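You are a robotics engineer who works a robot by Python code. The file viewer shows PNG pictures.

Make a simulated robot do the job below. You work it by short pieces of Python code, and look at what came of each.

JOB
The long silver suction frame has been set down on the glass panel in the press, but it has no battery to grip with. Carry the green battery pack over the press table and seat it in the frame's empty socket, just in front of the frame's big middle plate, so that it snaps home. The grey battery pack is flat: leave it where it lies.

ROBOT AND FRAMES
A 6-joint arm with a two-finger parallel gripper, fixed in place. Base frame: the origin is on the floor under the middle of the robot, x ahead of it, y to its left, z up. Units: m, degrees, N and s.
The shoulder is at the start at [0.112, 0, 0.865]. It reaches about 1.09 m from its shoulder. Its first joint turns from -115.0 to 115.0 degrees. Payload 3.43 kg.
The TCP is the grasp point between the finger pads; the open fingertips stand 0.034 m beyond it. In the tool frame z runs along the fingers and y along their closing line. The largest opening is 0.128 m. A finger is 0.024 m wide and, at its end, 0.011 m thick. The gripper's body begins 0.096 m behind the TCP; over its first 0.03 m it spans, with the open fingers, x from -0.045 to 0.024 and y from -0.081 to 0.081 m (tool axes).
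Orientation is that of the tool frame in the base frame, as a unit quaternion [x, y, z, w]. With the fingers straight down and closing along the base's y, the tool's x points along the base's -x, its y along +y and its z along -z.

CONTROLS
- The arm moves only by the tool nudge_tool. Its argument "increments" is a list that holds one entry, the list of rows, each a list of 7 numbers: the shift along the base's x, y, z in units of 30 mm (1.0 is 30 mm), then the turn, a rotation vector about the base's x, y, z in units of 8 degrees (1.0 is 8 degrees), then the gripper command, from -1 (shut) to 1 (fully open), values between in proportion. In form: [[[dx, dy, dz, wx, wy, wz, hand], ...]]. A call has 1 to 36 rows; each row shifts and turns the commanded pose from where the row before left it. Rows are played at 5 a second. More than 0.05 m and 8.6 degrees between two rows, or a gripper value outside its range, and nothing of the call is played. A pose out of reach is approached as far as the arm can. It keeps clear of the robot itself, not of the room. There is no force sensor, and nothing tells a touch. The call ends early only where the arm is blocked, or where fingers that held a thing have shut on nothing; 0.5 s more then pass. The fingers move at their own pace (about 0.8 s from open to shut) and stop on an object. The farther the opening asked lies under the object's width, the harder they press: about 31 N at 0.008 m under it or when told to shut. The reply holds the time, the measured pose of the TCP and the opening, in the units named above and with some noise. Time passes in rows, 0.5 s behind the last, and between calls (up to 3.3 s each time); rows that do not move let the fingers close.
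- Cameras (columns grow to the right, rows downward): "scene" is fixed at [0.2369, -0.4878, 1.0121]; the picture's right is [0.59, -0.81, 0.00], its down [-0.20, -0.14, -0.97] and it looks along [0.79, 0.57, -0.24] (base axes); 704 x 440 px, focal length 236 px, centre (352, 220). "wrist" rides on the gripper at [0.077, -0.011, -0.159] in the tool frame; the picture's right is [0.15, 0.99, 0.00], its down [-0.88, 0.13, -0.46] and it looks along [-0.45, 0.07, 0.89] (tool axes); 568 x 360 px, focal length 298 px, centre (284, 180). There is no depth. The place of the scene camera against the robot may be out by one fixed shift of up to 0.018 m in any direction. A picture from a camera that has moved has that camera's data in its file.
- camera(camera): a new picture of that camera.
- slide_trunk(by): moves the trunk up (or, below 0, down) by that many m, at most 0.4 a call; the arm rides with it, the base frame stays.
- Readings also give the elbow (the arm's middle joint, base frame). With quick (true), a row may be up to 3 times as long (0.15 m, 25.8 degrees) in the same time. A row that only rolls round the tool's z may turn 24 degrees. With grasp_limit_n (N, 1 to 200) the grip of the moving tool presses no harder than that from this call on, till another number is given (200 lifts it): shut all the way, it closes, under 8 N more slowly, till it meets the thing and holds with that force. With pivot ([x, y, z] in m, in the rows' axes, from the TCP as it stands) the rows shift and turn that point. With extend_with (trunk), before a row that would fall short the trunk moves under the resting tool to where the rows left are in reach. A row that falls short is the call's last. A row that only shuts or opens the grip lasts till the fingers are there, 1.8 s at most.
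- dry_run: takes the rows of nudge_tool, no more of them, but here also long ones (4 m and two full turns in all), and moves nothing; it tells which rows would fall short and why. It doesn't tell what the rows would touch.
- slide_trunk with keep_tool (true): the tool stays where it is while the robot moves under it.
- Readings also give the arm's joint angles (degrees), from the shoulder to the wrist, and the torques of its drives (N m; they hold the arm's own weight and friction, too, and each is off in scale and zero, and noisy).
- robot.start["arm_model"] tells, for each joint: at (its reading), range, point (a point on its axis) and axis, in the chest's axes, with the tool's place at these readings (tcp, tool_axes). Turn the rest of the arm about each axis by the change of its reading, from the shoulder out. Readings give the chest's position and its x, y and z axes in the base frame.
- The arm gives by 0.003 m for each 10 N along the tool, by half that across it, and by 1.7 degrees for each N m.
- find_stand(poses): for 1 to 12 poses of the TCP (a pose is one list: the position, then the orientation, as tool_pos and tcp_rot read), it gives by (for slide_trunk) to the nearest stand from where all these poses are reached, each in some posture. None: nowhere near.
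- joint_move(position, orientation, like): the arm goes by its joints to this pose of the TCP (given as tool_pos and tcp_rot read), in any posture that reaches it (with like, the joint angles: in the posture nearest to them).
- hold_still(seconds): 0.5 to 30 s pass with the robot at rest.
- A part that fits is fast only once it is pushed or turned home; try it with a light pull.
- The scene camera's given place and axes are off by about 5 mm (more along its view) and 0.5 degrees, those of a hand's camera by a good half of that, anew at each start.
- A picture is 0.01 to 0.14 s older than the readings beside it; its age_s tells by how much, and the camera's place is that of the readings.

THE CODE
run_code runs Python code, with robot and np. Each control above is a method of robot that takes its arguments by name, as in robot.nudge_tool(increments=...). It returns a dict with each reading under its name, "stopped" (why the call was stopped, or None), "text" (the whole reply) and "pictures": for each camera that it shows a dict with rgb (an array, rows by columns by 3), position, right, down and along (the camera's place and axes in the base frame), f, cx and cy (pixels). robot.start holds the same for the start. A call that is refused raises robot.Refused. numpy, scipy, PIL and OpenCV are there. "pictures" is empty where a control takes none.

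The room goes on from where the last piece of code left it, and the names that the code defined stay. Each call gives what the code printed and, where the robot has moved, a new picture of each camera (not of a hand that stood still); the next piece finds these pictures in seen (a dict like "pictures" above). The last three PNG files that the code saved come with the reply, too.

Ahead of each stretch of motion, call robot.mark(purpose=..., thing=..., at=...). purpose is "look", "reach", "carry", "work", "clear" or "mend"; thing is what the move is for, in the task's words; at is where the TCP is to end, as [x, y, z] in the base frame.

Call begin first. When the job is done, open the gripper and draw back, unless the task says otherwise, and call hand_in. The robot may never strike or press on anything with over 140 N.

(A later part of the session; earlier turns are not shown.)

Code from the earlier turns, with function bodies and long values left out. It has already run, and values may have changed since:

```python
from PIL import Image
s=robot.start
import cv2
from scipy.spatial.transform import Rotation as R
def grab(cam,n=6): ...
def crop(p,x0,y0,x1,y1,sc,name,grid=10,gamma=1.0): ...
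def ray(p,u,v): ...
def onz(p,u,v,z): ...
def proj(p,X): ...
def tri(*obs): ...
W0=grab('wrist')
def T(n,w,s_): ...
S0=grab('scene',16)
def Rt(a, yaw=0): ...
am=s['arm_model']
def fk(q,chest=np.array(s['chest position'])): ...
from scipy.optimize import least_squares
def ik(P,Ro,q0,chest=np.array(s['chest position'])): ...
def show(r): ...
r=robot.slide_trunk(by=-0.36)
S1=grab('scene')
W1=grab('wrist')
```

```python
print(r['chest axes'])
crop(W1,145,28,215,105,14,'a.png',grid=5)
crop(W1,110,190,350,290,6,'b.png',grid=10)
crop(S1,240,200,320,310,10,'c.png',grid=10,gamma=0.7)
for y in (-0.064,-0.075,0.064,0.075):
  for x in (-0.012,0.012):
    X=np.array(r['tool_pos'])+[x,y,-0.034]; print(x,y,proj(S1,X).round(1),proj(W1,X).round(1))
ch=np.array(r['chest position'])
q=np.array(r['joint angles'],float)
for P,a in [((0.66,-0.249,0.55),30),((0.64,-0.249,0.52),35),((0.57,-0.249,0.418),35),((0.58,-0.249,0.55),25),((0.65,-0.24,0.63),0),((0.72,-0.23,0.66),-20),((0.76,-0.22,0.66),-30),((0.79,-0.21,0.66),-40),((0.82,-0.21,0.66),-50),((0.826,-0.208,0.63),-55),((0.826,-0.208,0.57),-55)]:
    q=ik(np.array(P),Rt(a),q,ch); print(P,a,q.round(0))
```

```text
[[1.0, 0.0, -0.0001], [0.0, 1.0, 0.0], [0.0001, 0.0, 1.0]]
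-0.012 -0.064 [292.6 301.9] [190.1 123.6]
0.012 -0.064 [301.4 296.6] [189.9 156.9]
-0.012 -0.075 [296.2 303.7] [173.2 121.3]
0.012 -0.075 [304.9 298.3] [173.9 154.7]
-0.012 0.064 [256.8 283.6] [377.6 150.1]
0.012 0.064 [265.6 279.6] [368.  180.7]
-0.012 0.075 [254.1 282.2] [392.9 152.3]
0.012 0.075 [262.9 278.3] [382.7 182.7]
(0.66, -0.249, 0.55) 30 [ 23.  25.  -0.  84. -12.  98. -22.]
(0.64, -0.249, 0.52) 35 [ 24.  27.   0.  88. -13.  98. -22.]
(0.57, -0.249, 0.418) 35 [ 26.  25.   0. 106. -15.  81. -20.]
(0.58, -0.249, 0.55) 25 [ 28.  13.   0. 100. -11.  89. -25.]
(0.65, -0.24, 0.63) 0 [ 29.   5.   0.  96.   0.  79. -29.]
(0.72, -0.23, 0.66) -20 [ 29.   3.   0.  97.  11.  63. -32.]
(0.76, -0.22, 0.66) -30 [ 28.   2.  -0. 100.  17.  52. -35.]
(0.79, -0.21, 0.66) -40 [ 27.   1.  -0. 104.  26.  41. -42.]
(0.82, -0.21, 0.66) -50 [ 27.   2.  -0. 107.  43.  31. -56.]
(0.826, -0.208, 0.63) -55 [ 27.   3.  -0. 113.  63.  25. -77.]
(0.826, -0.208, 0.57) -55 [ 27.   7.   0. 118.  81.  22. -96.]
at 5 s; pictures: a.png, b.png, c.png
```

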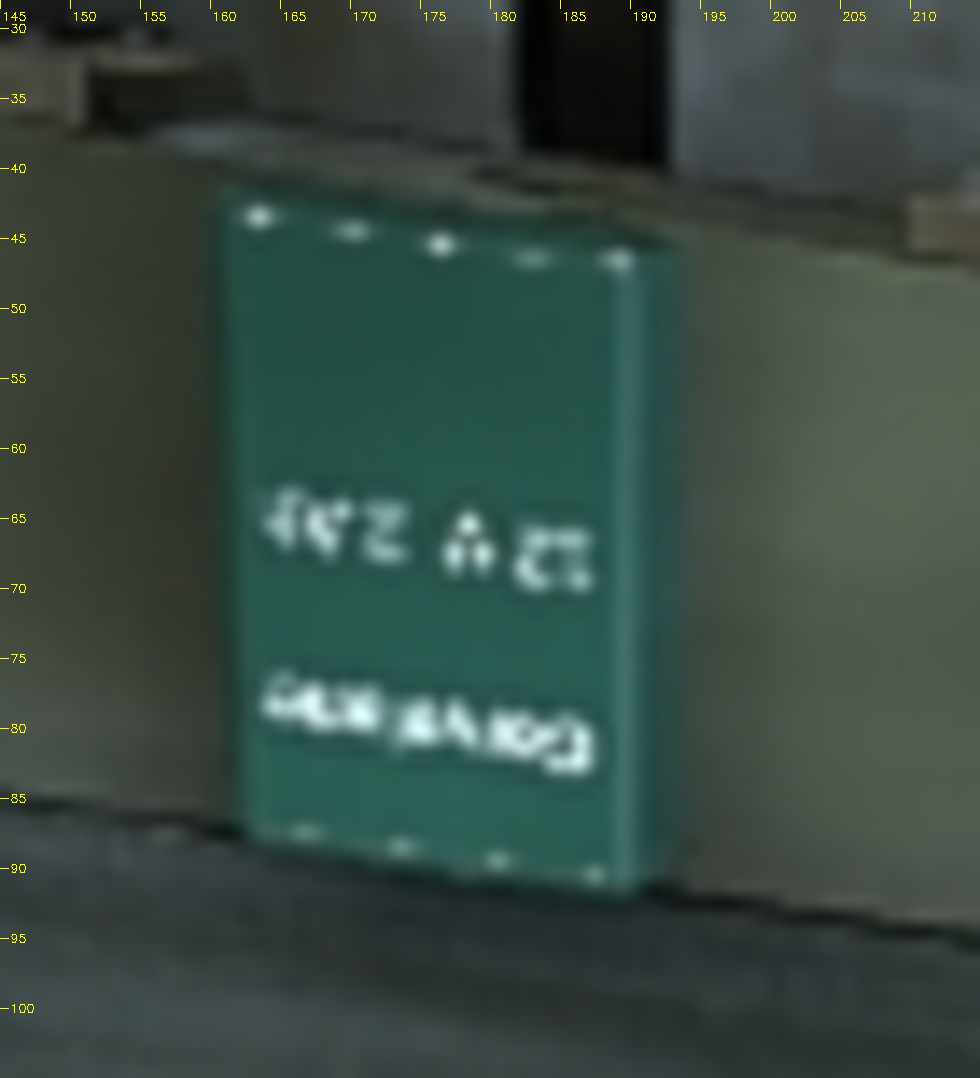

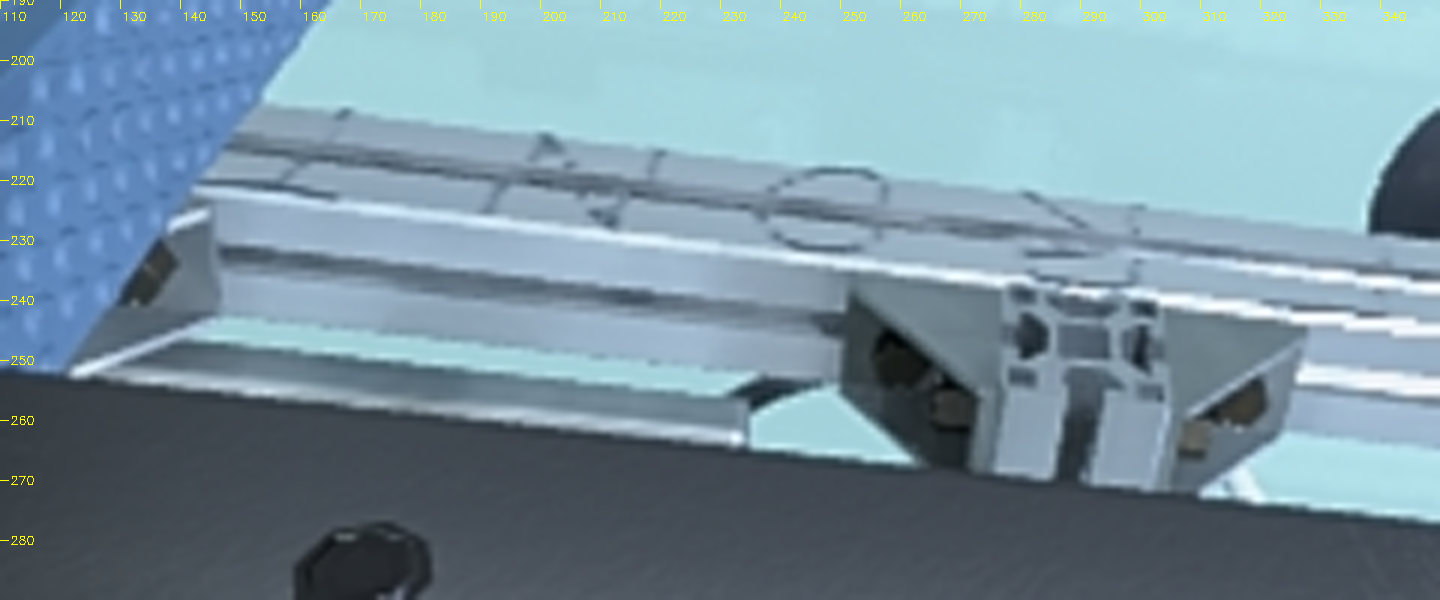

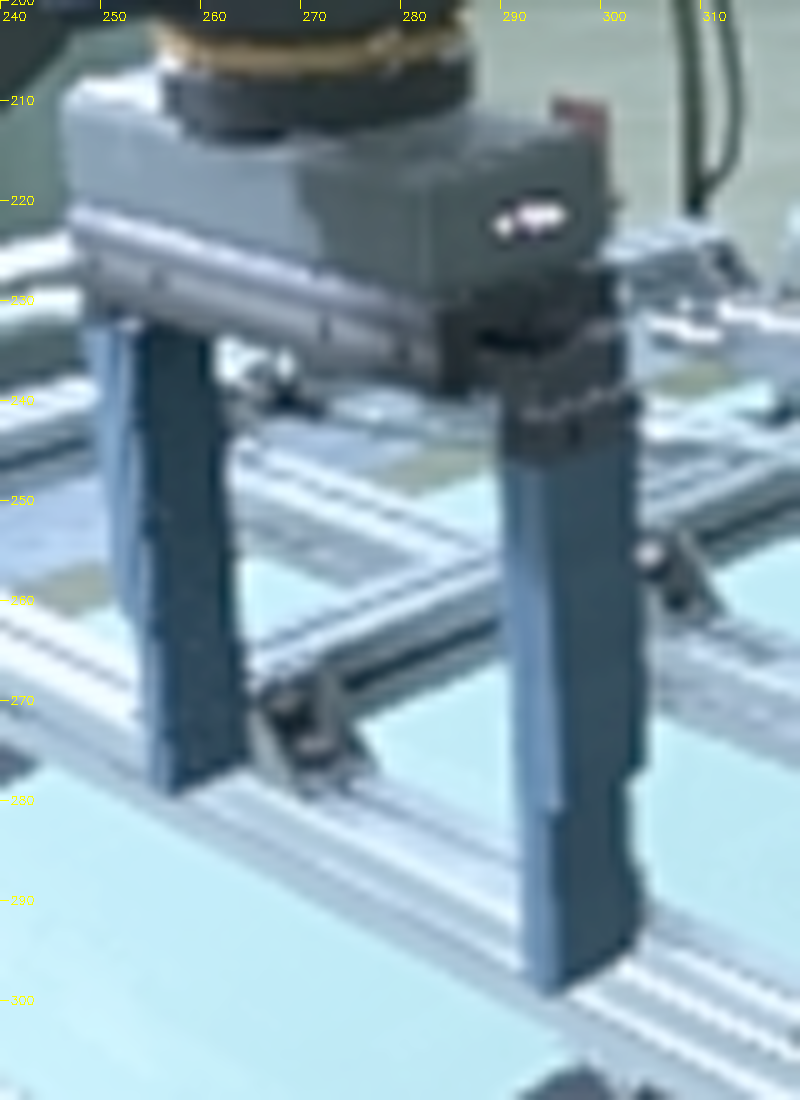

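```python
for a,b in [((208.7,64.5),(160.7,42.5)),((226,66.8),(190.5,46.3)),((224.8,93.7),(190.3,92.2)),((208,91.6),(162.2,88.2)),((309.8,105.8),(332,111.5)),((281.5,186),(290.5,256))]:
    print(tri((W0,*a),(W1,*b)))
print(tri((W1,290.5,256),(S0,331.3,301.5)))
print(W0['position'],W1['position'],W0['along'],W1['along'])
print(onz(S0,419.3,341.3,0.5627),onz(S0,411.5,337,0.5627),onz(S0,427.5,344.5,0.5627))
```

```text
(array([ 0.50144828, -0.27599398,  0.38710413]), [array([ 0. , -0.1]), array([-0. ,  0.2])])
(array([ 0.49969012, -0.22673806,  0.39202103]), [array([ 0.1, -0.1]), array([-0.1,  0.2])])
(array([ 0.57267627, -0.22545374,  0.39602461]), [array([ 0. , -0.3]), array([0. , 0.5])])
(array([ 0.57467009, -0.2750531 ,  0.39036312]), [array([ 0. , -0.4]), array([0.1, 0.8])])
(array([0.57772097, 0.02894542, 0.36327943]), [array([ 0.1, -0.5]), array([-0.2,  0.8])])
(array([ 0.75802799, -0.02837794,  0.56724984]), [array([ 1.2, -0.2]), array([-2. ,  0.3])])
(array([ 0.76198399, -0.02366134,  0.55829021]), [array([ 0.5, -1.4]), array([ 0.4, -0.5])])
[ 0.3775 -0.0807  1.2799] [ 0.45   -0.0809  0.9208] [ 0.4522  0.0666 -0.8894] [ 0.451   0.0668 -0.8901]
[ 0.7521707  -0.32758042  0.5627    ] [ 0.75493601 -0.30545342  0.5627    ] [ 0.75374154 -0.34826547  0.5627    ]
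at 5 s; pictures: none, as the robot has not moved
```

```python
from scipy.spatial.transform import Slerp
def hand(w): return float(np.clip(w/0.064-1,-1,1))
def rows_from(P0,R0,Ps,Rs,hs):
    out=[];p=np.array(P0,float);ro=R0
    for P,Ro,h in zip(Ps,Rs,hs):
        out.append([*((np.array(P)-p)/0.03),*(np.degrees((Ro*ro.inv()).as_rotvec())/8),h]);p=np.array(P);ro=Ro
    return [[float(x) for x in o] for o in out]
def ease(n): 
    t=np.arange(1,n+1)/n; return t*t*(3-2*t)
def line(P0,R0,P1,R1,h0,h1,n):
    e=ease(n);sl=Slerp([0,1],R.concatenate([R0,R1]))
    return [np.array(P0)+(np.array(P1)-P0)*t for t in e],[sl(t) for t in e],[h0+(h1-h0)*t for t in e]
P0=np.array(r['tool_pos']);R0=R.from_quat(r['tcp_rot'])
P1=np.array([0.629,-0.250,0.491]);R1=Rt(35)
rows=rows_from(P0,R0,*line(P0,R0,P1,R1,1,hand(0.078),15))
d=robot.dry_run(increments=[rows]);print(d['text'])
```

```text
every row is in reach
at 5 s; pictures: scene, wrist
```

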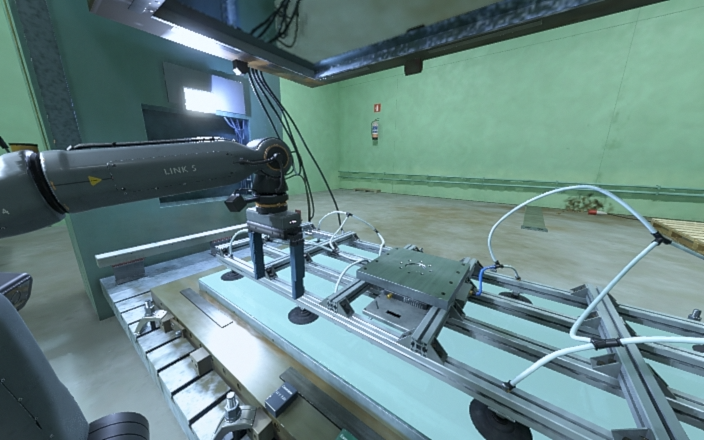

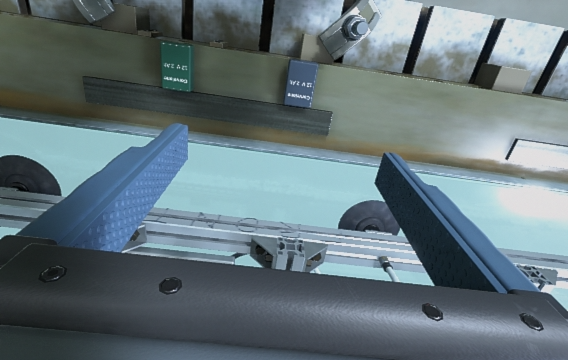

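```python
P1=np.array([0.612,-0.250,0.498]);R1=Rt(35)
rows=rows_from(P0,R0,*line(P0,R0,P1,R1,1,hand(0.078),15))
robot.mark(purpose='reach',thing='green battery pack',at=[0.572,-0.250,0.409])
r=robot.nudge_tool(increments=[rows]);show(r)
S2=grab('scene');W2=grab('wrist')
crop(W2,240,50,360,170,9,'a.png',grid=10)
crop(S2,280,220,480,440,5,'b.png',grid=10)
```

```text
stopped None
time 8.7
tool_pos [0.6113, -0.2492, 0.496]
tcp_rot [0.001, 0.953, -0.001, -0.301]
gripper_width 0.077
joint angles [24.6, 24.5, 0.0, 94.6, -13.9, 93.4, -21.2]
joint torques [0.75, -22.92, -0.37, -13.09, -0.24, 0.88, -0.02]
chest position [0.2121, 0.0, 0.5048]
at 9 s; pictures: scene, wrist, a.png, b.png
```

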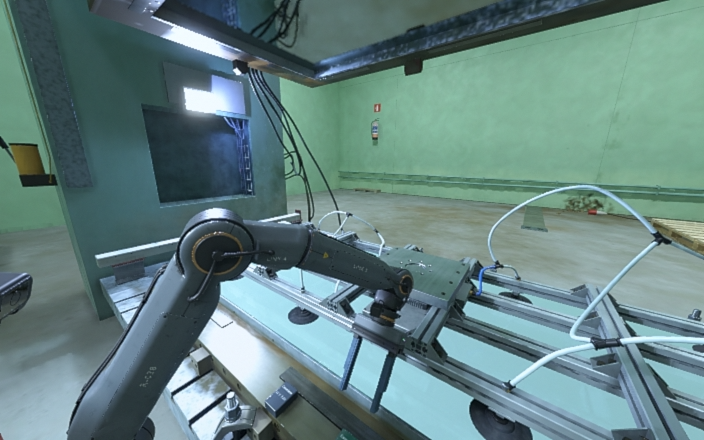

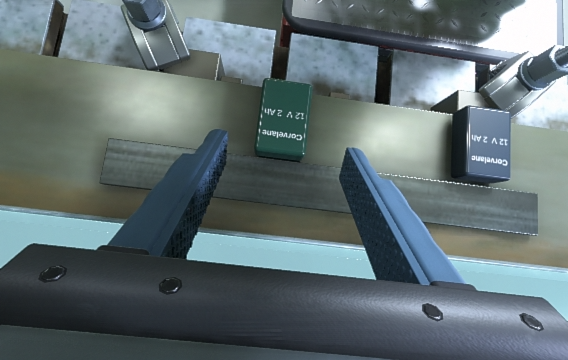

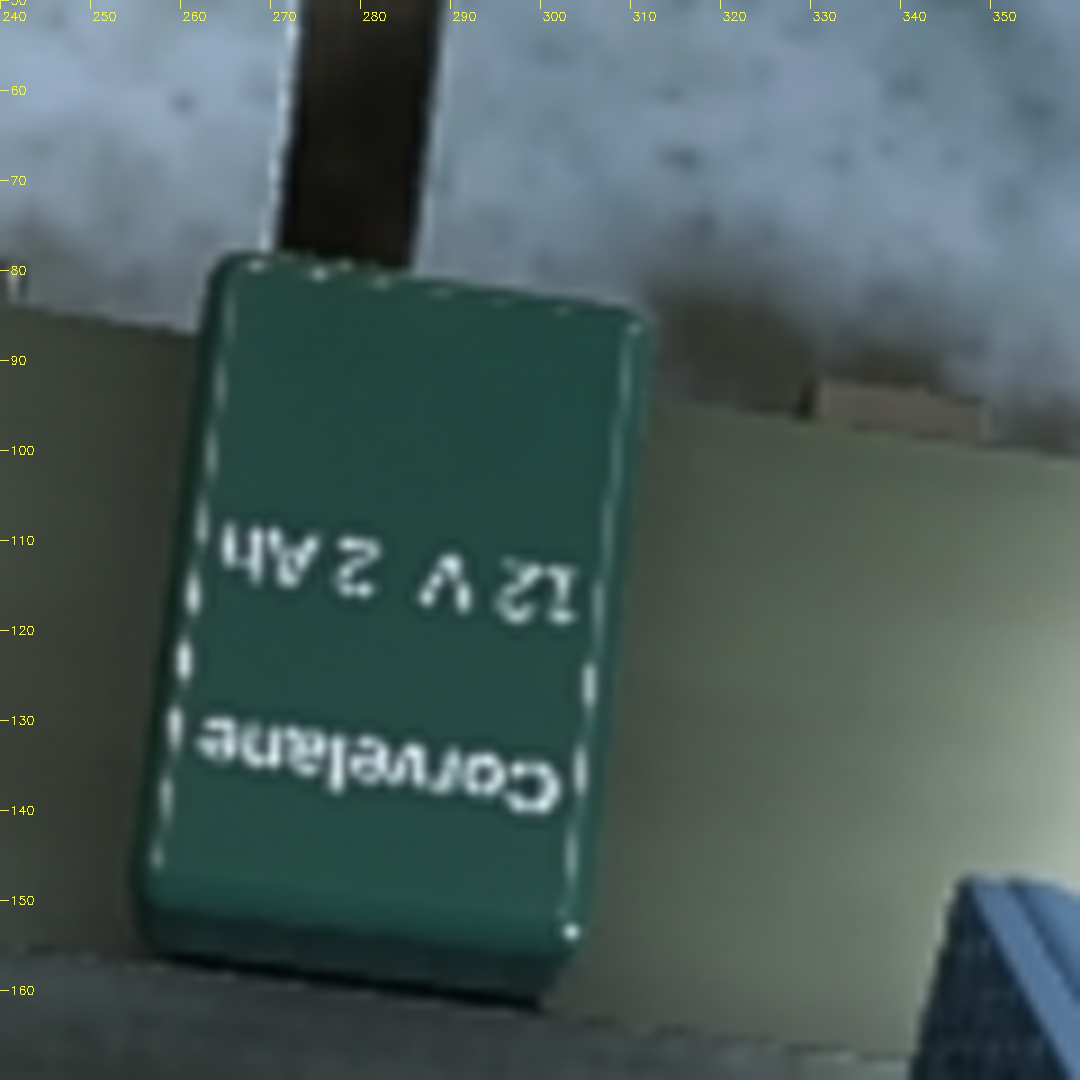

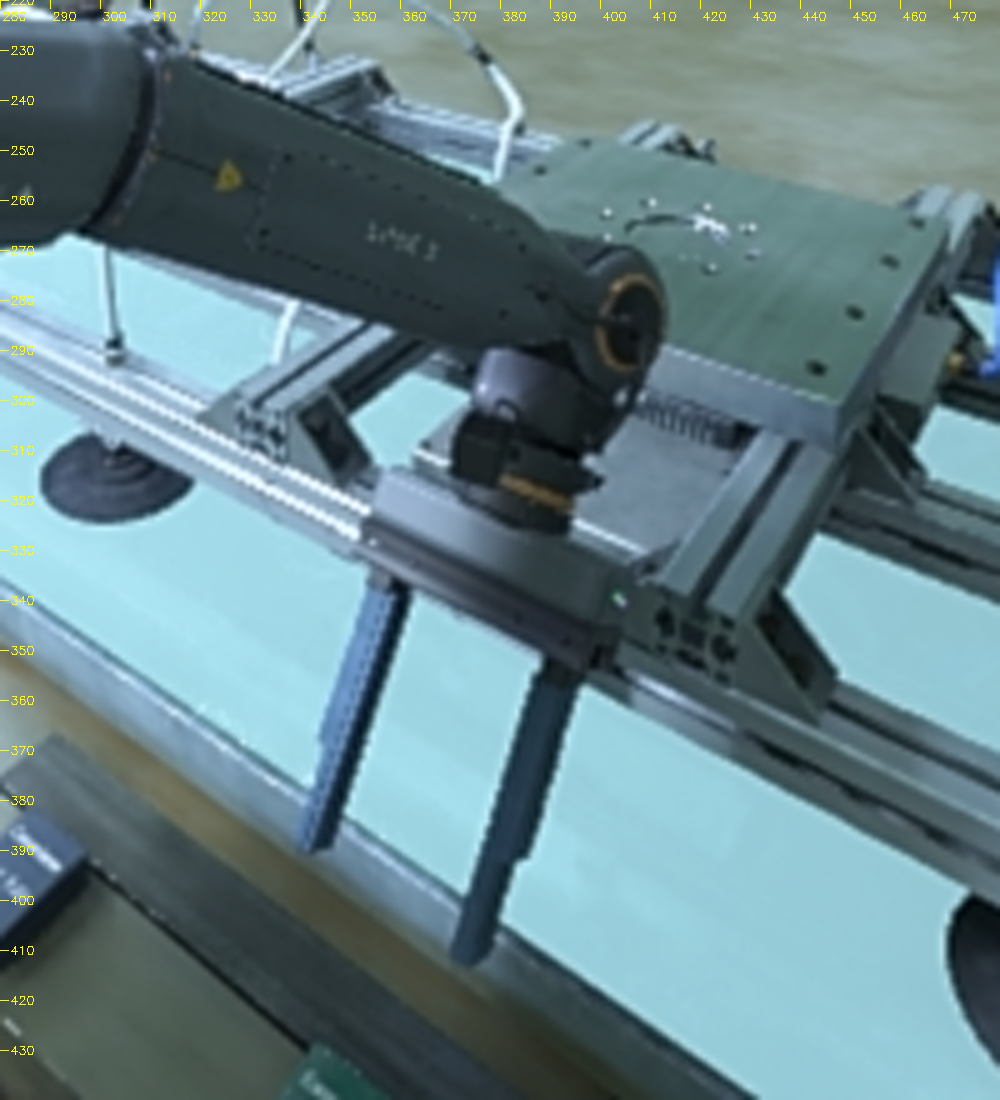

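```python
r2=r
def multi(items,name,sc=12,half=14,cols=4,gamma=0.8):
    ims=[]
    for p,u,v in items:
        H,Wd=p['rgb'].shape[:2]
        x0=int(np.clip(u-half,0,Wd-2*half));y0=int(np.clip(v-half,0,H-2*half))
        ims.append(crop(p,x0,y0,x0+2*half,y0+2*half,sc,None,grid=5,gamma=gamma))
    while len(ims)%cols: ims.append(np.zeros_like(ims[0]))
    Image.fromarray(np.vstack([np.hstack(ims[i:i+cols]) for i in range(0,len(ims),cols)])).save(name)
multi([(W0,161,85),(W0,160,100),(W0,309,106),(W0,308,120),(W1,83,77),(W1,86,101),(W1,332,111),(W1,329,135),(W2,109,139),(W2,100,183),(W2,538,193),(W2,537,234)],'a.png')
crop(W2,435,90,535,195,10,'b.png',gamma=0.7)
multi([(W1,180,132),(W1,185,160),(W1,390,160),(W1,378,182),(W2,218,137),(W2,224,162),(W2,353,155),(W2,341,178),(S2,374,408),(S2,343,386),(S0,249,102),(S0,207,112)],'c.png')
```

```text
at 9 s; pictures: a.png, b.png, c.png
```

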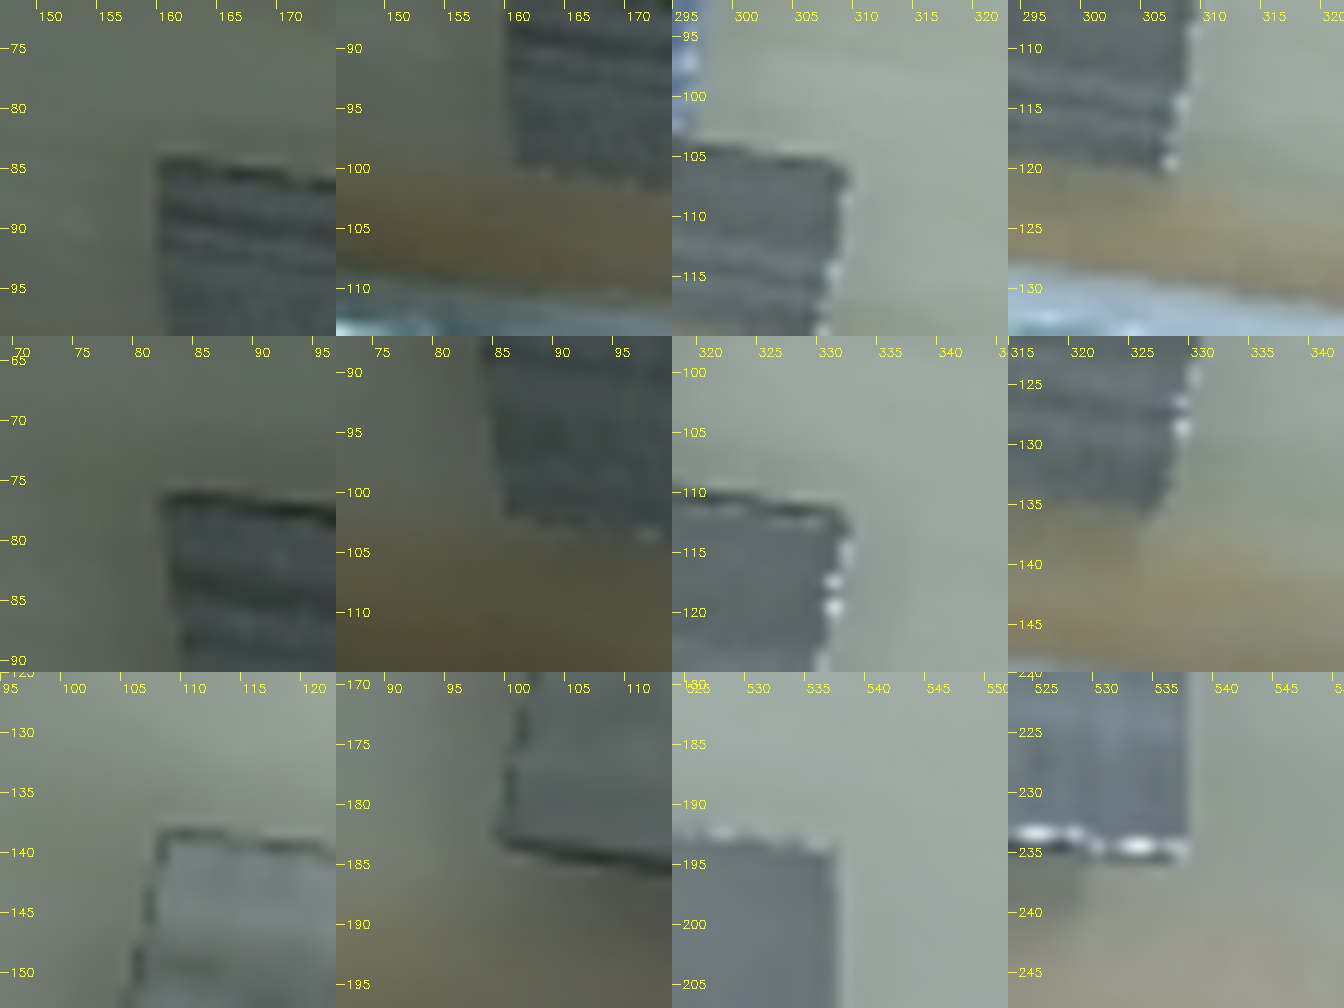

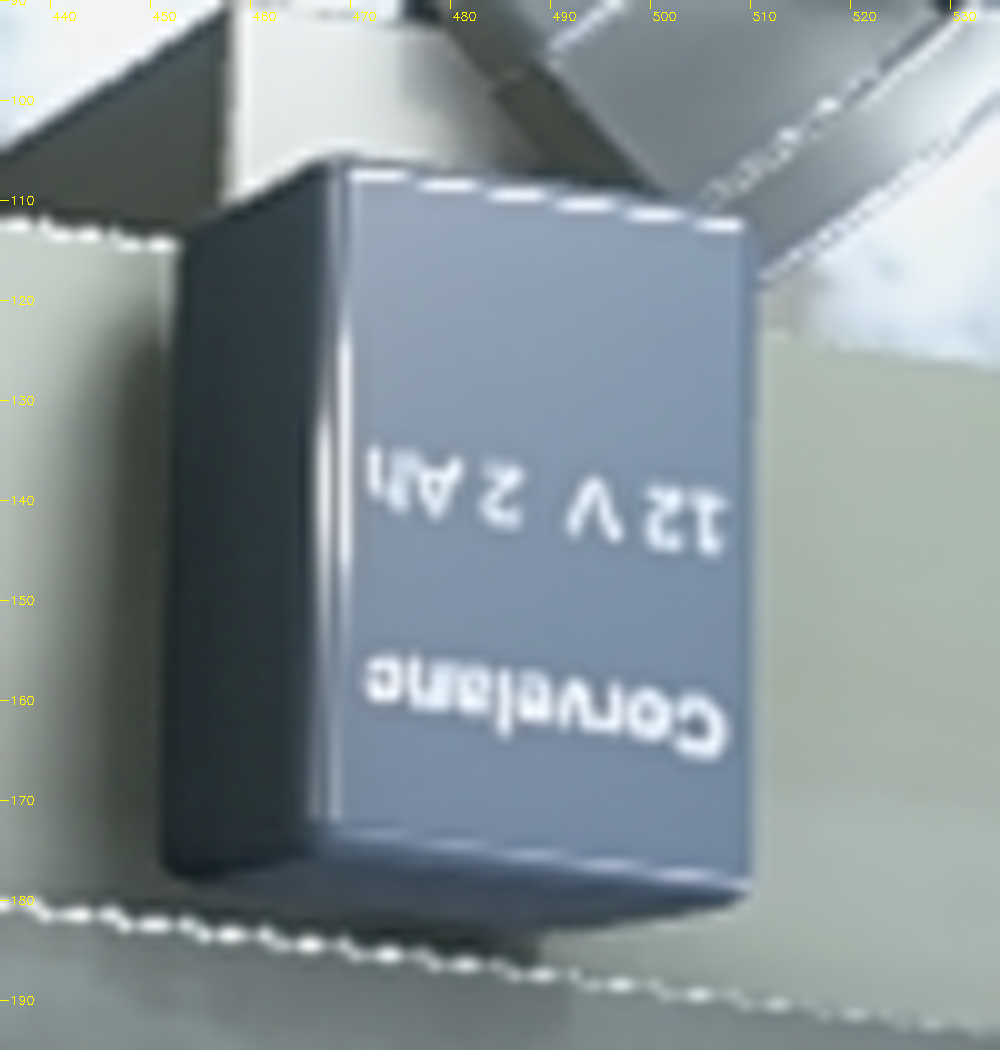

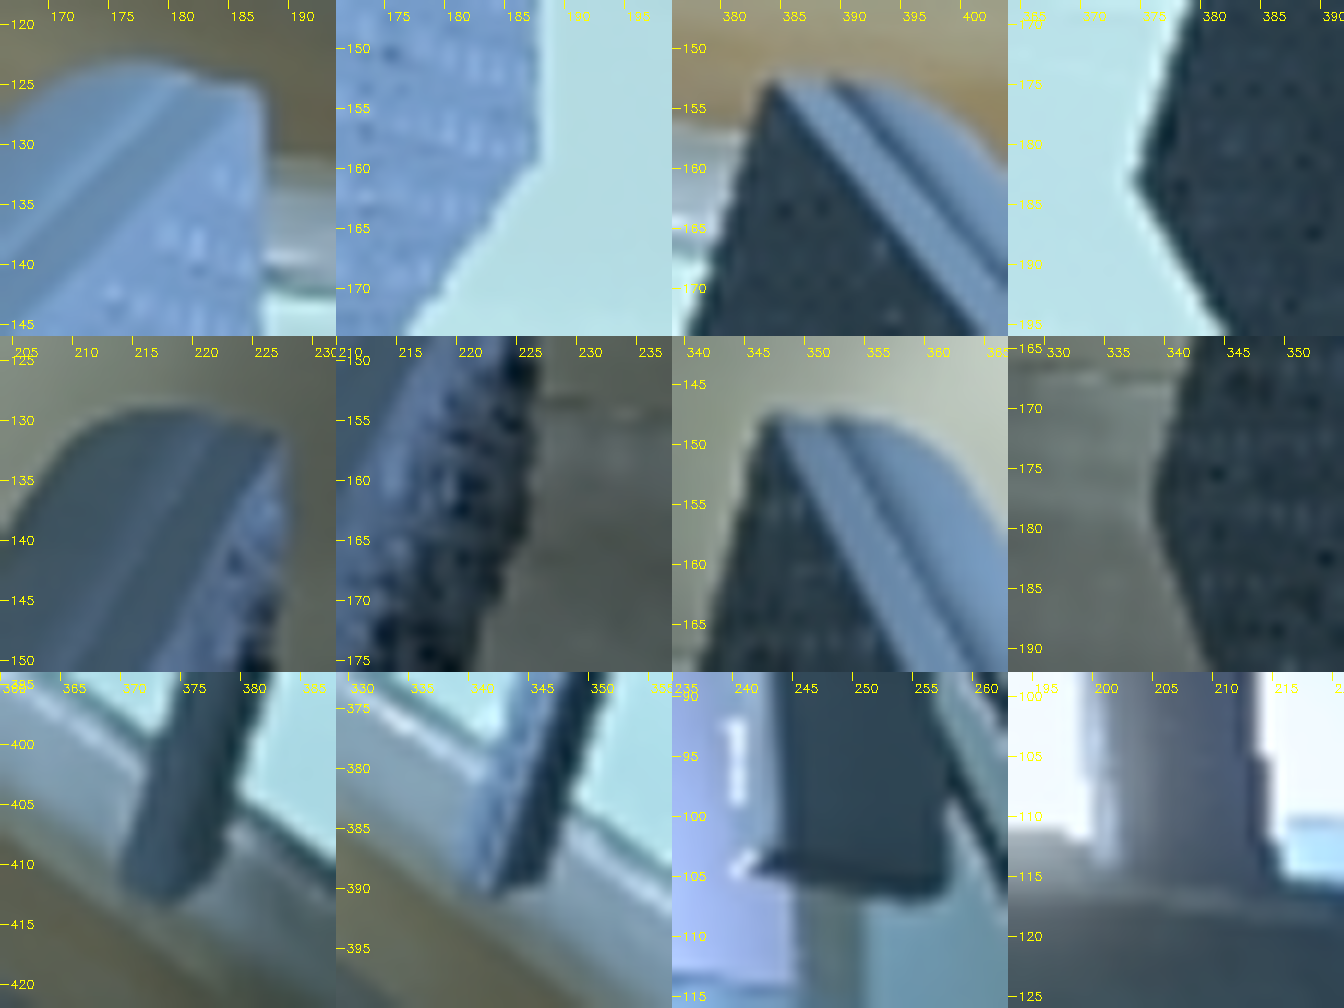

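```python
def camR(p): 
    M=np.c_[p['right'],p['down'],p['along']];U,_,Vt=np.linalg.svd(M);return U@Vt
views={'W0':W0,'W1':W1,'W2':W2,'S':S0}
# nominal mount from first pose
Rm=Rt(0).as_matrix().T@camR(W0); 
for k,(P,Q) in {'W0':(s['tool_pos'],s['tcp_rot']),'W1':([0.5272,-0.07,0.7623],[0,1,0,0]),'W2':(r2['tool_pos'],r2['tcp_rot'])}.items():
    print(k,R.from_quat(Q).inv().apply(views[k]['position']-np.array(P)), (R.from_quat(Q).as_matrix().T@camR(views[k]))[:,2])
tm=np.array([0.077,-0.011,-0.1585])
def toolpose(p):
    Rw=camR(p)@Rm.T; return p['position']-Rw@tm,Rw
pts={
 's1':[('W0',160.2,84.6),('W1',82.4,76.4),('W2',108.4,138.0)],
 's2':[('W0',161,99.7),('W1',86,101.9),('W2',99.5,182.8)],
 's3':[('W0',309.7,105.9),('W1',333,112.2),('W2',537.8,193.2),('S',279,376.5)],
 's4':[('W0',307.7,120.7),('W1',328.3,136.5),('W2',538,235.3),('S',291,366.3)],
 'gV':[('W1',178.4,67),('W2',289.8,114.8)],
 'gC':[('W1',175.5,79.7),('W2',282.2,135),('W0',216.4,86.9)],
 'yC':[('W2',489.7,160.6),('W0',288.7,96.5),('S',287.3,389.8)],
 'yV':[('W2',489.8,140),('W0',290,88.8),('S',281,395.5)],
 'k1':[('W0',208.3,198.3),('S',399.2,318)],'k2':[('W0',225.5,200.2),('S',385.7,312.3)],
 'k3':[('W0',224.8,205.3),('S',388.3,310.2)],'k4':[('W0',208.1,203.4),('S',401.3,315.8)],
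 'screw':[('W0',247.8,195.8),('S',365.2,308.8)],
 'ps1':[('W0',273.9,253),('S',365.3,268.5)],'ps2':[('W0',168.5,241.2),('S',443.2,293.5)],
 'pc':[('W0',250.3,193.5),('W1',234.5,263),('S',362.3,309.8)],
}
# finger observations: (view, toolview, x sign, y, u, v)
fing=[('W1','W1',1,-0.064,187.7,125.3),('W1','W1',-1,-0.064,188,159.5),('W1','W1',1,0.064,384,152.3),('W1','W1',-1,0.064,374.3,183.3),
('W2','W2',1,-0.0387,227.7,131),('W2','W2',1,0.0387,346.8,147.3),('W2','W2',-1,0.0387,338.8,178.7),('W2','W2',-1,-0.0387,226,164),
('S','W0',1,-0.064,240,105.3),('S','W0',-1,-0.064,255,107.3),('S','W1',1,0.064,257,279.7),('S','W1',-1,0.064,265,276),('S','W1',1,-0.064,292.5,298.5),('S','W2',1,0.0387,342,391),('S','W2',-1,0.0387,346,389.3),('S','W2',1,-0.0387,369.8,411.3)]
def corr(k,x):
    p=views[k];e=x[:8] if k[0]=='W' else x[8:16]
    M=camR(p);M2=M@R.from_rotvec(e[3:6]).as_matrix()
    return dict(p,position=p['position']+M@e[:3],right=M2[:,0],down=M2[:,1],along=M2[:,2],f=p['f']*(1+e[6]),k=e[7])
def projk(p,X):
    d=np.array(X)-p['position']; z=d@p['along'];a=d@p['right']/z;b=d@p['down']/z;g=1+p.get('k',0)*(a*a+b*b)
    return np.array([p['cx']+p['f']*a*g,p['cy']+p['f']*b*g]).T
def bundle(sf=0.01,sk=0.02,sL=0.01,verbose=True):
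    names=list(pts);X0=[tri(*[(views[k],u,v) for k,u,v in pts[n]])[0] for n in names]
    sig=np.array([.002,.002,.003,.005,.005,.005,sf,sk,.009,.009,.011,.008,.008,.008,sf,sk,sL,.001])
    def f(x):
        C={k:corr(k,x) for k in views};res=[x[:18]/sig]
        for i,n in enumerate(names):
            for k,u,v in pts[n]: res.append((projk(C[k],x[18+3*i:21+3*i])-[u,v])/0.4)
        for k,t,sx,y,u,v in fing:
            P,Rw=toolpose(views[t]);res.append((projk(C[k],P+Rw@[sx*(0.012+x[17]),y,0.034+x[16]])-[u,v])/0.6)
        return np.concatenate(res)
    o=least_squares(f,np.r_[np.zeros(18),np.ravel(X0)],x_scale=1e-3,loss='soft_l1');x=o.x
    sd=np.sqrt(np.diag(np.linalg.inv(o.jac.T@o.jac)))
    print('cost',o.cost,'n',len(o.fun)-len(x));print(x[:8].round(4),x[8:16].round(4),x[16:18].round(4))
    if verbose:
        for i,n in enumerate(names): print(n,x[18+3*i:21+3*i].round(4),sd[18+3*i:21+3*i].round(4))
    return x,{n:x[18+3*i:21+3*i] for i,n in enumerate(names)}
np.set_printoptions(suppress=True,linewidth=150)
xa,Xa=bundle(1e-5,1e-5)
xb,Xb=bundle(0.03,0.05)
xc,Xc=bundle(0.03,0.05,1e-4)
```

```text
W0 [ 0.0769 -0.0103 -0.158 ] [-0.45222102  0.06658007  0.88941736]
W1 [ 0.0772 -0.0109 -0.1585] [-0.45096894  0.06679123  0.89003705]
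W2 [ 0.07506127 -0.01239755 -0.16009996] [-0.44955968  0.06688355  0.89074277]
cost 17.338798212565322 n 68
[-0.0015 -0.0015  0.0085  0.0052  0.0004  0.0036 -0.     -0.    ] [ 0.0052  0.0026 -0.0017 -0.0022 -0.0112 -0.0129  0.      0.    ] [-0.0006 -0.0003]
s1 [ 0.5757 -0.4179  0.3671] [0.0011 0.0011 0.002 ]
s2 [ 0.62   -0.4174  0.3674] [0.0011 0.0014 0.0025]
s3 [0.5745 0.0277 0.3683] [0.001  0.001  0.0015]
s4 [0.6195 0.0282 0.3676] [0.0012 0.001  0.0015]
gV [ 0.5334 -0.2462  0.3854] [0.0009 0.0004 0.0016]
gC [ 0.5547 -0.2511  0.386 ] [0.001  0.0004 0.0018]
yC [ 0.552  -0.0415  0.3866] [0.001  0.001  0.0015]
yV [ 0.5306 -0.0415  0.3864] [0.001  0.001  0.0015]
k1 [ 0.8396 -0.2331  0.5342] [0.0026 0.0013 0.0031]
k2 [ 0.8404 -0.1845  0.5326] [0.0029 0.0014 0.0034]
k3 [ 0.8581 -0.1854  0.5313] [0.0027 0.0014 0.0032]
k4 [ 0.8571 -0.233   0.5325] [0.0028 0.0013 0.0032]
screw [ 0.8159 -0.122   0.533 ] [0.0024 0.0014 0.0031]
ps1 [ 0.9585 -0.0265  0.5957] [0.0035 0.0017 0.0037]
ps2 [ 0.9563 -0.3269  0.5984] [0.0033 0.0015 0.0034]
pc [ 0.8108 -0.1138  0.5287] [0.0025 0.0011 0.0029]
cost 16.92841142616406 n 68
[-0.0016 -0.0015  0.0088  0.0047  0.001   0.0036 -0.0023  0.0014] [ 0.0052  0.0019 -0.0033 -0.0029 -0.0112 -0.0128  0.0022  0.0019] [-0.0008 -0.0003]
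s1 [ 0.5759 -0.4178  0.3671] [0.0015 0.0012 0.0022]
s2 [ 0.6201 -0.4173  0.3674] [0.0014 0.0014 0.0026]
s3 [0.5746 0.028  0.3682] [0.0011 0.0014 0.0016]
s4 [0.6197 0.0286 0.3675] [0.0014 0.0015 0.0017]
gV [ 0.5335 -0.2461  0.3854] [0.0011 0.0004 0.0017]
gC [ 0.5548 -0.2511  0.386 ] [0.0012 0.0004 0.0019]
yC [ 0.5522 -0.0412  0.3866] [0.0012 0.0013 0.0017]
yV [ 0.5307 -0.0412  0.3865] [0.0012 0.0013 0.0017]
k1 [ 0.8402 -0.233   0.534 ] [0.0033 0.0014 0.0038]
k2 [ 0.841  -0.1844  0.5324] [0.0036 0.0015 0.004 ]
k3 [ 0.8588 -0.1853  0.5311] [0.0035 0.0014 0.0039]
k4 [ 0.8578 -0.2329  0.5323] [0.0036 0.0015 0.004 ]
screw [ 0.8166 -0.1217  0.5326] [0.0031 0.0014 0.0037]
ps1 [ 0.9599 -0.0259  0.5952] [0.0047 0.002  0.0043]
ps2 [ 0.957  -0.3269  0.5984] [0.0045 0.002  0.004 ]
pc [ 0.8113 -0.1136  0.5286] [0.0031 0.0011 0.0034]
cost 17.007891547376083 n 68
[-0.0015 -0.0017  0.0095  0.0052  0.0008  0.0039 -0.0019 -0.0005] [ 0.005   0.0028 -0.0035 -0.003  -0.0108 -0.0122  0.0031  0.0015] [-0.     -0.0003]
s1 [ 0.5754 -0.4178  0.3668] [0.0007 0.0012 0.0019]
s2 [ 0.6196 -0.4174  0.3671] [0.0006 0.0014 0.0024]
s3 [0.5742 0.0278 0.368 ] [0.0007 0.0012 0.0015]
s4 [0.6193 0.0284 0.3673] [0.0009 0.0014 0.0016]
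gV [ 0.5331 -0.2461  0.3851] [0.0006 0.0004 0.0014]
gC [ 0.5544 -0.2511  0.3857] [0.0005 0.0004 0.0016]
yC [ 0.5518 -0.0414  0.3863] [0.0007 0.0013 0.0014]
yV [ 0.5303 -0.0414  0.3862] [0.0007 0.0013 0.0015]
k1 [ 0.8397 -0.2332  0.5333] [0.003  0.0014 0.0034]
k2 [ 0.8405 -0.1845  0.5317] [0.0033 0.0015 0.0036]
k3 [ 0.8582 -0.1854  0.5304] [0.0032 0.0014 0.0035]
k4 [ 0.8572 -0.2331  0.5316] [0.0033 0.0015 0.0035]
screw [ 0.8161 -0.1219  0.532 ] [0.0029 0.0014 0.0033]
ps1 [ 0.9594 -0.0262  0.5945] [0.0045 0.0018 0.0039]
ps2 [ 0.9564 -0.327   0.5976] [0.0043 0.002  0.0035]
pc [ 0.8109 -0.1138  0.5279] [0.0029 0.0011 0.003 ]
at 9 s; pictures: none, as the robot has not moved
```

```python
C={k:corr(k,xa) for k in views}
for n,uv in [('green nl',(263.3,77.5)),('green nr',(312.5,84.3)),('green fr',(305,156)),('green fl',(254.3,150)),('grey nl',(467.5,105.3)),('grey nr',(511,111)),('grey fr',(510,180)),('grey fl',(466,174))]:
    print(n,onz(C['W2'],*uv,0.3845).round(4))
for z in (0.368,0.366,0.364,0.362,0.36):
    print(z,'grey bottom',onz(C['W2'],451,177.3,z).round(4),onz(C['W2'],452.5,114.5,z).round(4),onz(C['W2'],489,183.5,z).round(4),'scene',onz(C['S'],276.2,418.2,z).round(4),'edge',onz(C['W2'],440,113,z).round(4),onz(C['W1'],200,45.3,z).round(4),onz(C['W2'],320,95.5,z).round(4))
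print(onz(C['S'],275.7,411.7,0.385))
im=crop(W2,435,90,535,195,10,None,gamma=0.7)
def drawbox(im,p,x0,y0,sc,c,size,Ro=np.eye(3),col=(255,0,0)):
    import itertools
    V=np.array(list(itertools.product([-1,1],repeat=3)));X=c+(V*np.array(size)/2)@Ro.T
    U=(projk(p,X)-[x0,y0])*sc
    for i in range(8):
        for j in range(i):
            if np.abs(V[i]-V[j]).sum()==2: cv2.line(im,tuple(U[i].round().astype(int)),tuple(U[j].round().astype(int)),col,1)
    return im
cg=np.array([0.5315,-0.0412,0.375]);sz=[0.074,0.046,0.022]
a=drawbox(im,C['W2'],435,90,10,cg,sz)
b=drawbox(crop(S0,258,368,308,438,15,None,gamma=0.7),C['S'],258,368,15,cg,sz)
Image.fromarray(np.hstack([a,b])).save('a.png')
```

```text
green nl [ 0.4989 -0.2763  0.3845]
green nr [ 0.4983 -0.2271  0.3845]
green fr [ 0.5719 -0.2269  0.3845]
green fl [ 0.5726 -0.2756  0.3845]
grey nl [ 0.496  -0.0648  0.3845]
grey nr [ 0.4952 -0.0171  0.3845]
grey fr [ 0.5685 -0.018   0.3845]
grey fl [ 0.5684 -0.0646  0.3845]
0.368 grey bottom [ 0.5698 -0.0692  0.368 ] [ 0.5006 -0.0698  0.368 ] [ 0.5711 -0.0271  0.368 ] scene [ 0.4948 -0.0674  0.368 ] edge [ 0.501 -0.084  0.368] [ 0.4964 -0.2158  0.368 ] [ 0.5011 -0.2159  0.368 ]
0.366 grey bottom [ 0.5694 -0.0679  0.366 ] [ 0.4996 -0.0685  0.366 ] [ 0.5706 -0.0255  0.366 ] scene [ 0.4956 -0.0661  0.366 ] edge [ 0.5    -0.0828  0.366 ] [ 0.4965 -0.2163  0.366 ] [ 0.5002 -0.2155  0.366 ]
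0.364 grey bottom [ 0.5689 -0.0666  0.364 ] [ 0.4987 -0.0672  0.364 ] [ 0.5701 -0.0239  0.364 ] scene [ 0.4964 -0.0647  0.364 ] edge [ 0.4991 -0.0816  0.364 ] [ 0.4967 -0.2168  0.364 ] [ 0.4992 -0.2152  0.364 ]
0.362 grey bottom [ 0.5684 -0.0653  0.362 ] [ 0.4978 -0.0659  0.362 ] [ 0.5697 -0.0223  0.362 ] scene [ 0.4972 -0.0634  0.362 ] edge [ 0.4981 -0.0803  0.362 ] [ 0.4968 -0.2173  0.362 ] [ 0.4983 -0.2149  0.362 ]
0.36 grey bottom [ 0.5679 -0.064   0.36  ] [ 0.4968 -0.0646  0.36  ] [ 0.5692 -0.0207  0.36  ] scene [ 0.498  -0.0621  0.36  ] edge [ 0.4972 -0.0791  0.36  ] [ 0.497  -0.2178  0.36  ] [ 0.4973 -0.2146  0.36  ]
[ 0.49681121 -0.06440707  0.385     ]
at 9 s; pictures: a.png
```

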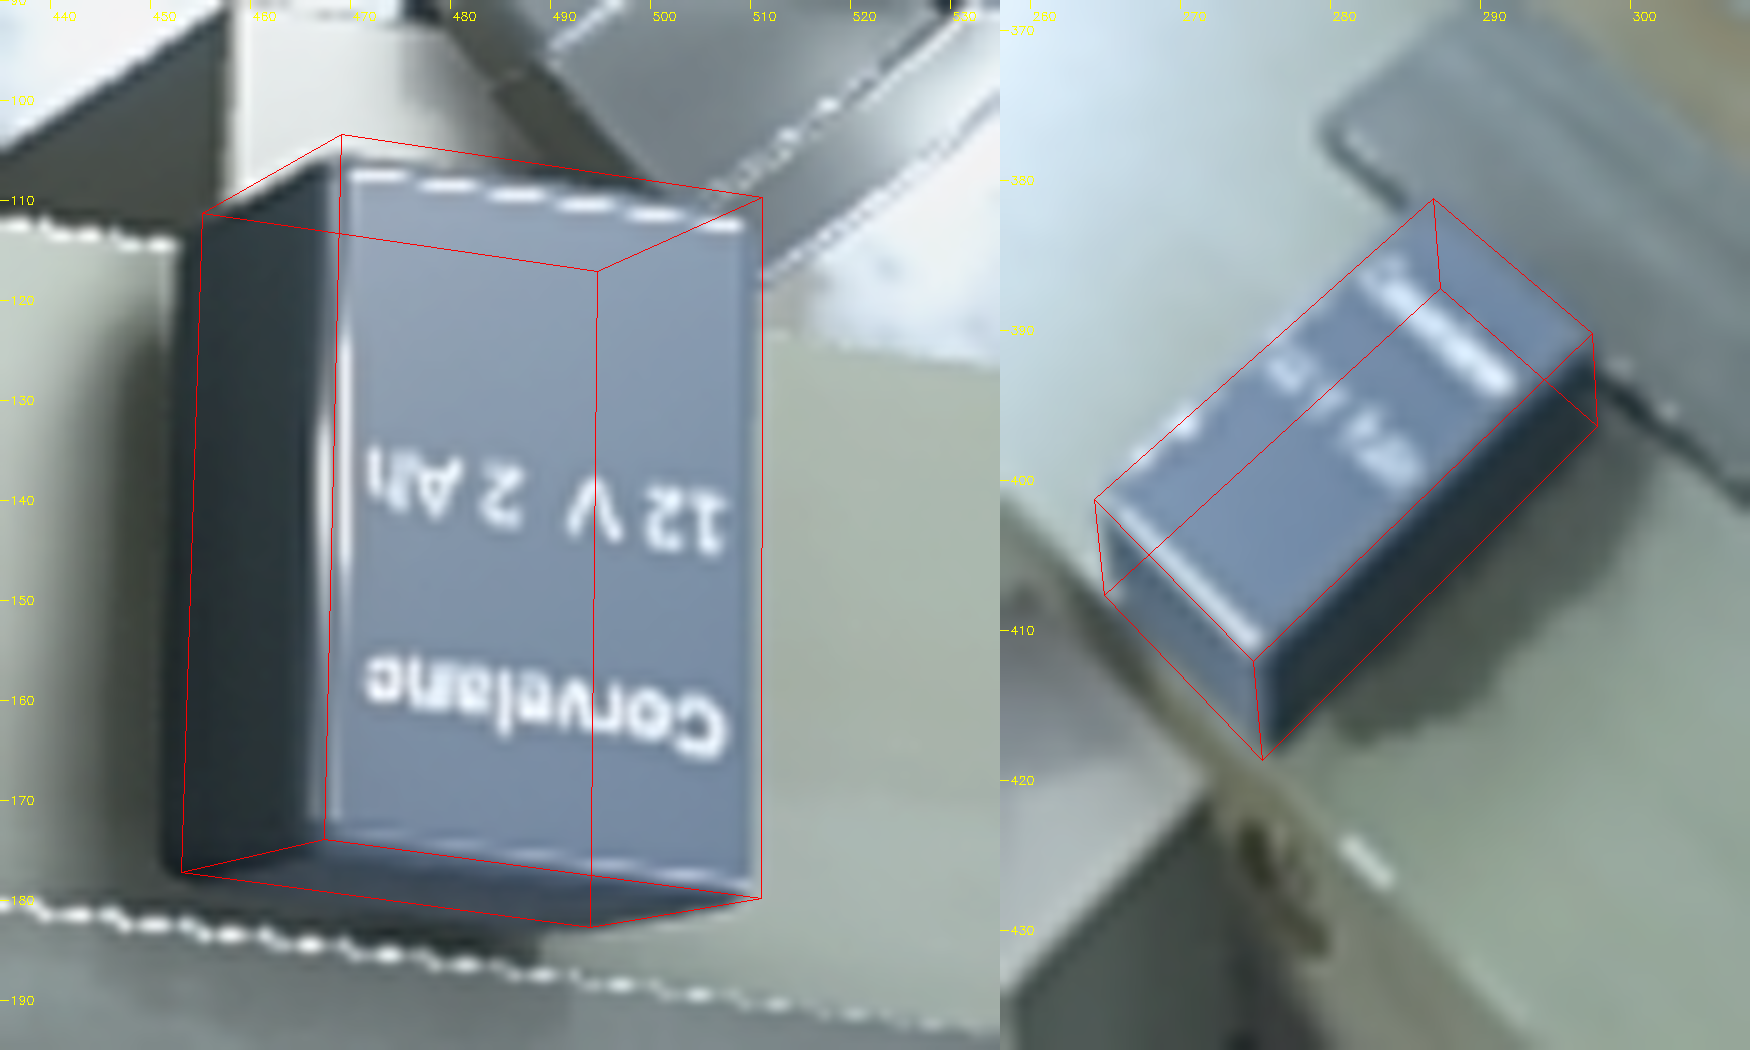

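```python
def rect(p,x0,x1,y0,y1,z,res=0.0002,gamma=1,interp=cv2.INTER_CUBIC):
    xs=np.arange(x1,x0,-res);ys=np.arange(y1,y0,-res)
    X,Y=np.meshgrid(xs,ys,indexing='ij');U=projk(p,np.c_[X.ravel(),Y.ravel(),np.full(X.size,z)])-0.5
    im=cv2.remap(p['rgb'],U[:,0].reshape(X.shape).astype(np.float32),U[:,1].reshape(X.shape).astype(np.float32),interp)
    im=(255*(im/255.)**gamma).astype(np.uint8)
    for x in np.arange(np.ceil(x0*100),x1*100)/100:
        k=int((x1-x)/res);cv2.line(im,(0,k),(10,k),(255,255,0));cv2.putText(im,'%.2f'%x,(12,k+4),0,0.4,(255,255,0))
    for y in np.arange(np.ceil(y0*100),y1*100)/100:
        k=int((y1-y)/res);cv2.line(im,(k,0),(k,10),(255,255,0));cv2.putText(im,'%.2f'%y,(k-18,22),0,0.35,(255,255,0))
    return im
Image.fromarray(np.hstack([rect(C['W0'],0.79,0.92,-0.28,-0.13,0.532,gamma=0.7),rect(C['S'],0.79,0.92,-0.28,-0.13,0.532,gamma=0.7)])).save('a.png')
print(W0['rgb'][194:210,204:230,1])
print(S0['rgb'][306:322,382:406,1])
```

```text
[[136 136 139 141 140 141 144 144 145 144 139 137 138 140 140 138 136 135 138 141 140 140 140 145 149 141]
 [138 138 140 142 140 141 142 142 142 143 139 137 136 136 137 135 133 134 134 136 138 135 135 140 145 142]
 [138 137 137 140 142 143 141 138 138 139 139 137 134 134 135 136 135 136 134 132 132 132 133 134 138 140]
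 [138 138 138 142 144 147 144 142 138 138 140 139 136 134 134 136 135 135 133 130 130 131 131 130 132 136]
 [139 139 140 145  96  74 100 136 138 137 149 147 144 141 140 140 139 137 138 137 134 132 131 128 129 133]
 [139 139 144 151  61  13  27  46  47  46  52  55  70  73  95 116 133 134 148 148 144 138 134 129 126 128]
 [139 139 144 154  60   0   0   0   0   0   0   0  10  12  25  36  45  45  52  54  68  94 134 130 126 126]
 [139 140 144 154  60   0   0   1   2   1   1   1   0   0   0   0   0   0   0   0  38 109 137 133 129 128]
 [138 140 144 152  63  13  11   0   0   0   0   0   0   0   0   0   1   2   1   0  40 114 136 133 130 128]
 [139 138 142 146  98  74  72  57  54  46  46  46  27  12  11  12   0   0   0   0  46 127 136 132 131 128]
 [139 139 140 142 143 146 149 152 151 136 136 134  98  74  73  73  56  54  46  42  54 123 131 128 126 125]
 [139 140 137 135 136 138 140 142 142 142 142 140 139 144 146 147 150 151 136 130 110 130 127 122 121 122]
 [140 138 136 133 131 131 135 138 140 141 140 138 137 138 139 138 139 140 138 137 131 129 125 122 122 123]
 [138 136 135 134 134 134 134 135 138 140 141 140 138 138 136 136 137 137 136 132 128 128 128 127 127 129]
 [137 135 135 136 139 138 134 131 133 136 139 138 138 138 137 138 139 139 136 133 131 130 130 131 132 132]
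 [137 136 135 136 138 139 135 132 130 132 134 134 134 136 137 138 140 139 137 137 138 134 132 133 133 133]]
[[133 134 135 136 137 137 134 132 132 133 134 135 134 134 132 131 130 129 129 128 124 123 127 127]
 [131 133 133 134 135 136 135 136 137 135 136 139 138 135 135 134 133 134 135 134 130 129 130 130]
 [127 126 125 126 129 133 135 135 136 137 138 140 139 137 137 138 138 137 137 137 134 131 131 132]
 [127 128 127 127 130 131 132 138 140 140 140 140 138 137 134 133 132 133 136 139 139 138 136 135]
 [131 134 136 139 134  95  84 129 144 144 143 142 139 137 136 134 132 130 132 138 140 139 137 134]
 [131 135 140 136  98  42  24  55  70 101 129 141 143 141 140 139 138 133 129 132 136 136 134 132]
 [132 135 137 116  71  25   1   0   7  35  57  87 130 140 143 145 143 139 133 132 135 136 135 134]
 [134 136 139 140 128  87  66  47  22   2   0  25  57  88 131 145 144 144 140 133 132 134 135 135]
 [136 134 134 138 144 144 145 119  84  58  24   0   0  25  56  66  88 131 142 138 134 133 135 137]
 [141 139 136 136 138 141 143 142 141 128  86  56  24   0   0   1  24  56  84 128 139 137 138 139]
 [145 144 140 139 136 136 138 139 139 140 138 127  87  66  48  22   0  17  74 131 141 139 138 139]
 [165 148 140 140 136 136 137 137 136 138 142 144 142 144 119  85  57  68 132 145 142 139 139 139]
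 [226 188 164 151 139 138 138 140 139 138 141 144 143 143 143 143 129 117 144 143 140 139 139 139]
 [192 227 229 207 171 155 138 138 138 141 144 144 144 143 143 144 142 139 140 139 138 138 139 138]
 [146 159 179 226 232 222 177 155 140 142 143 141 144 143 140 138 140 138 135 136 137 137 137 135]
 [144 139 137 152 172 225 232 222 177 155 139 134 140 138 138 138 136 135 133 135 136 136 133 132]]
at 9 s; pictures: a.png
```

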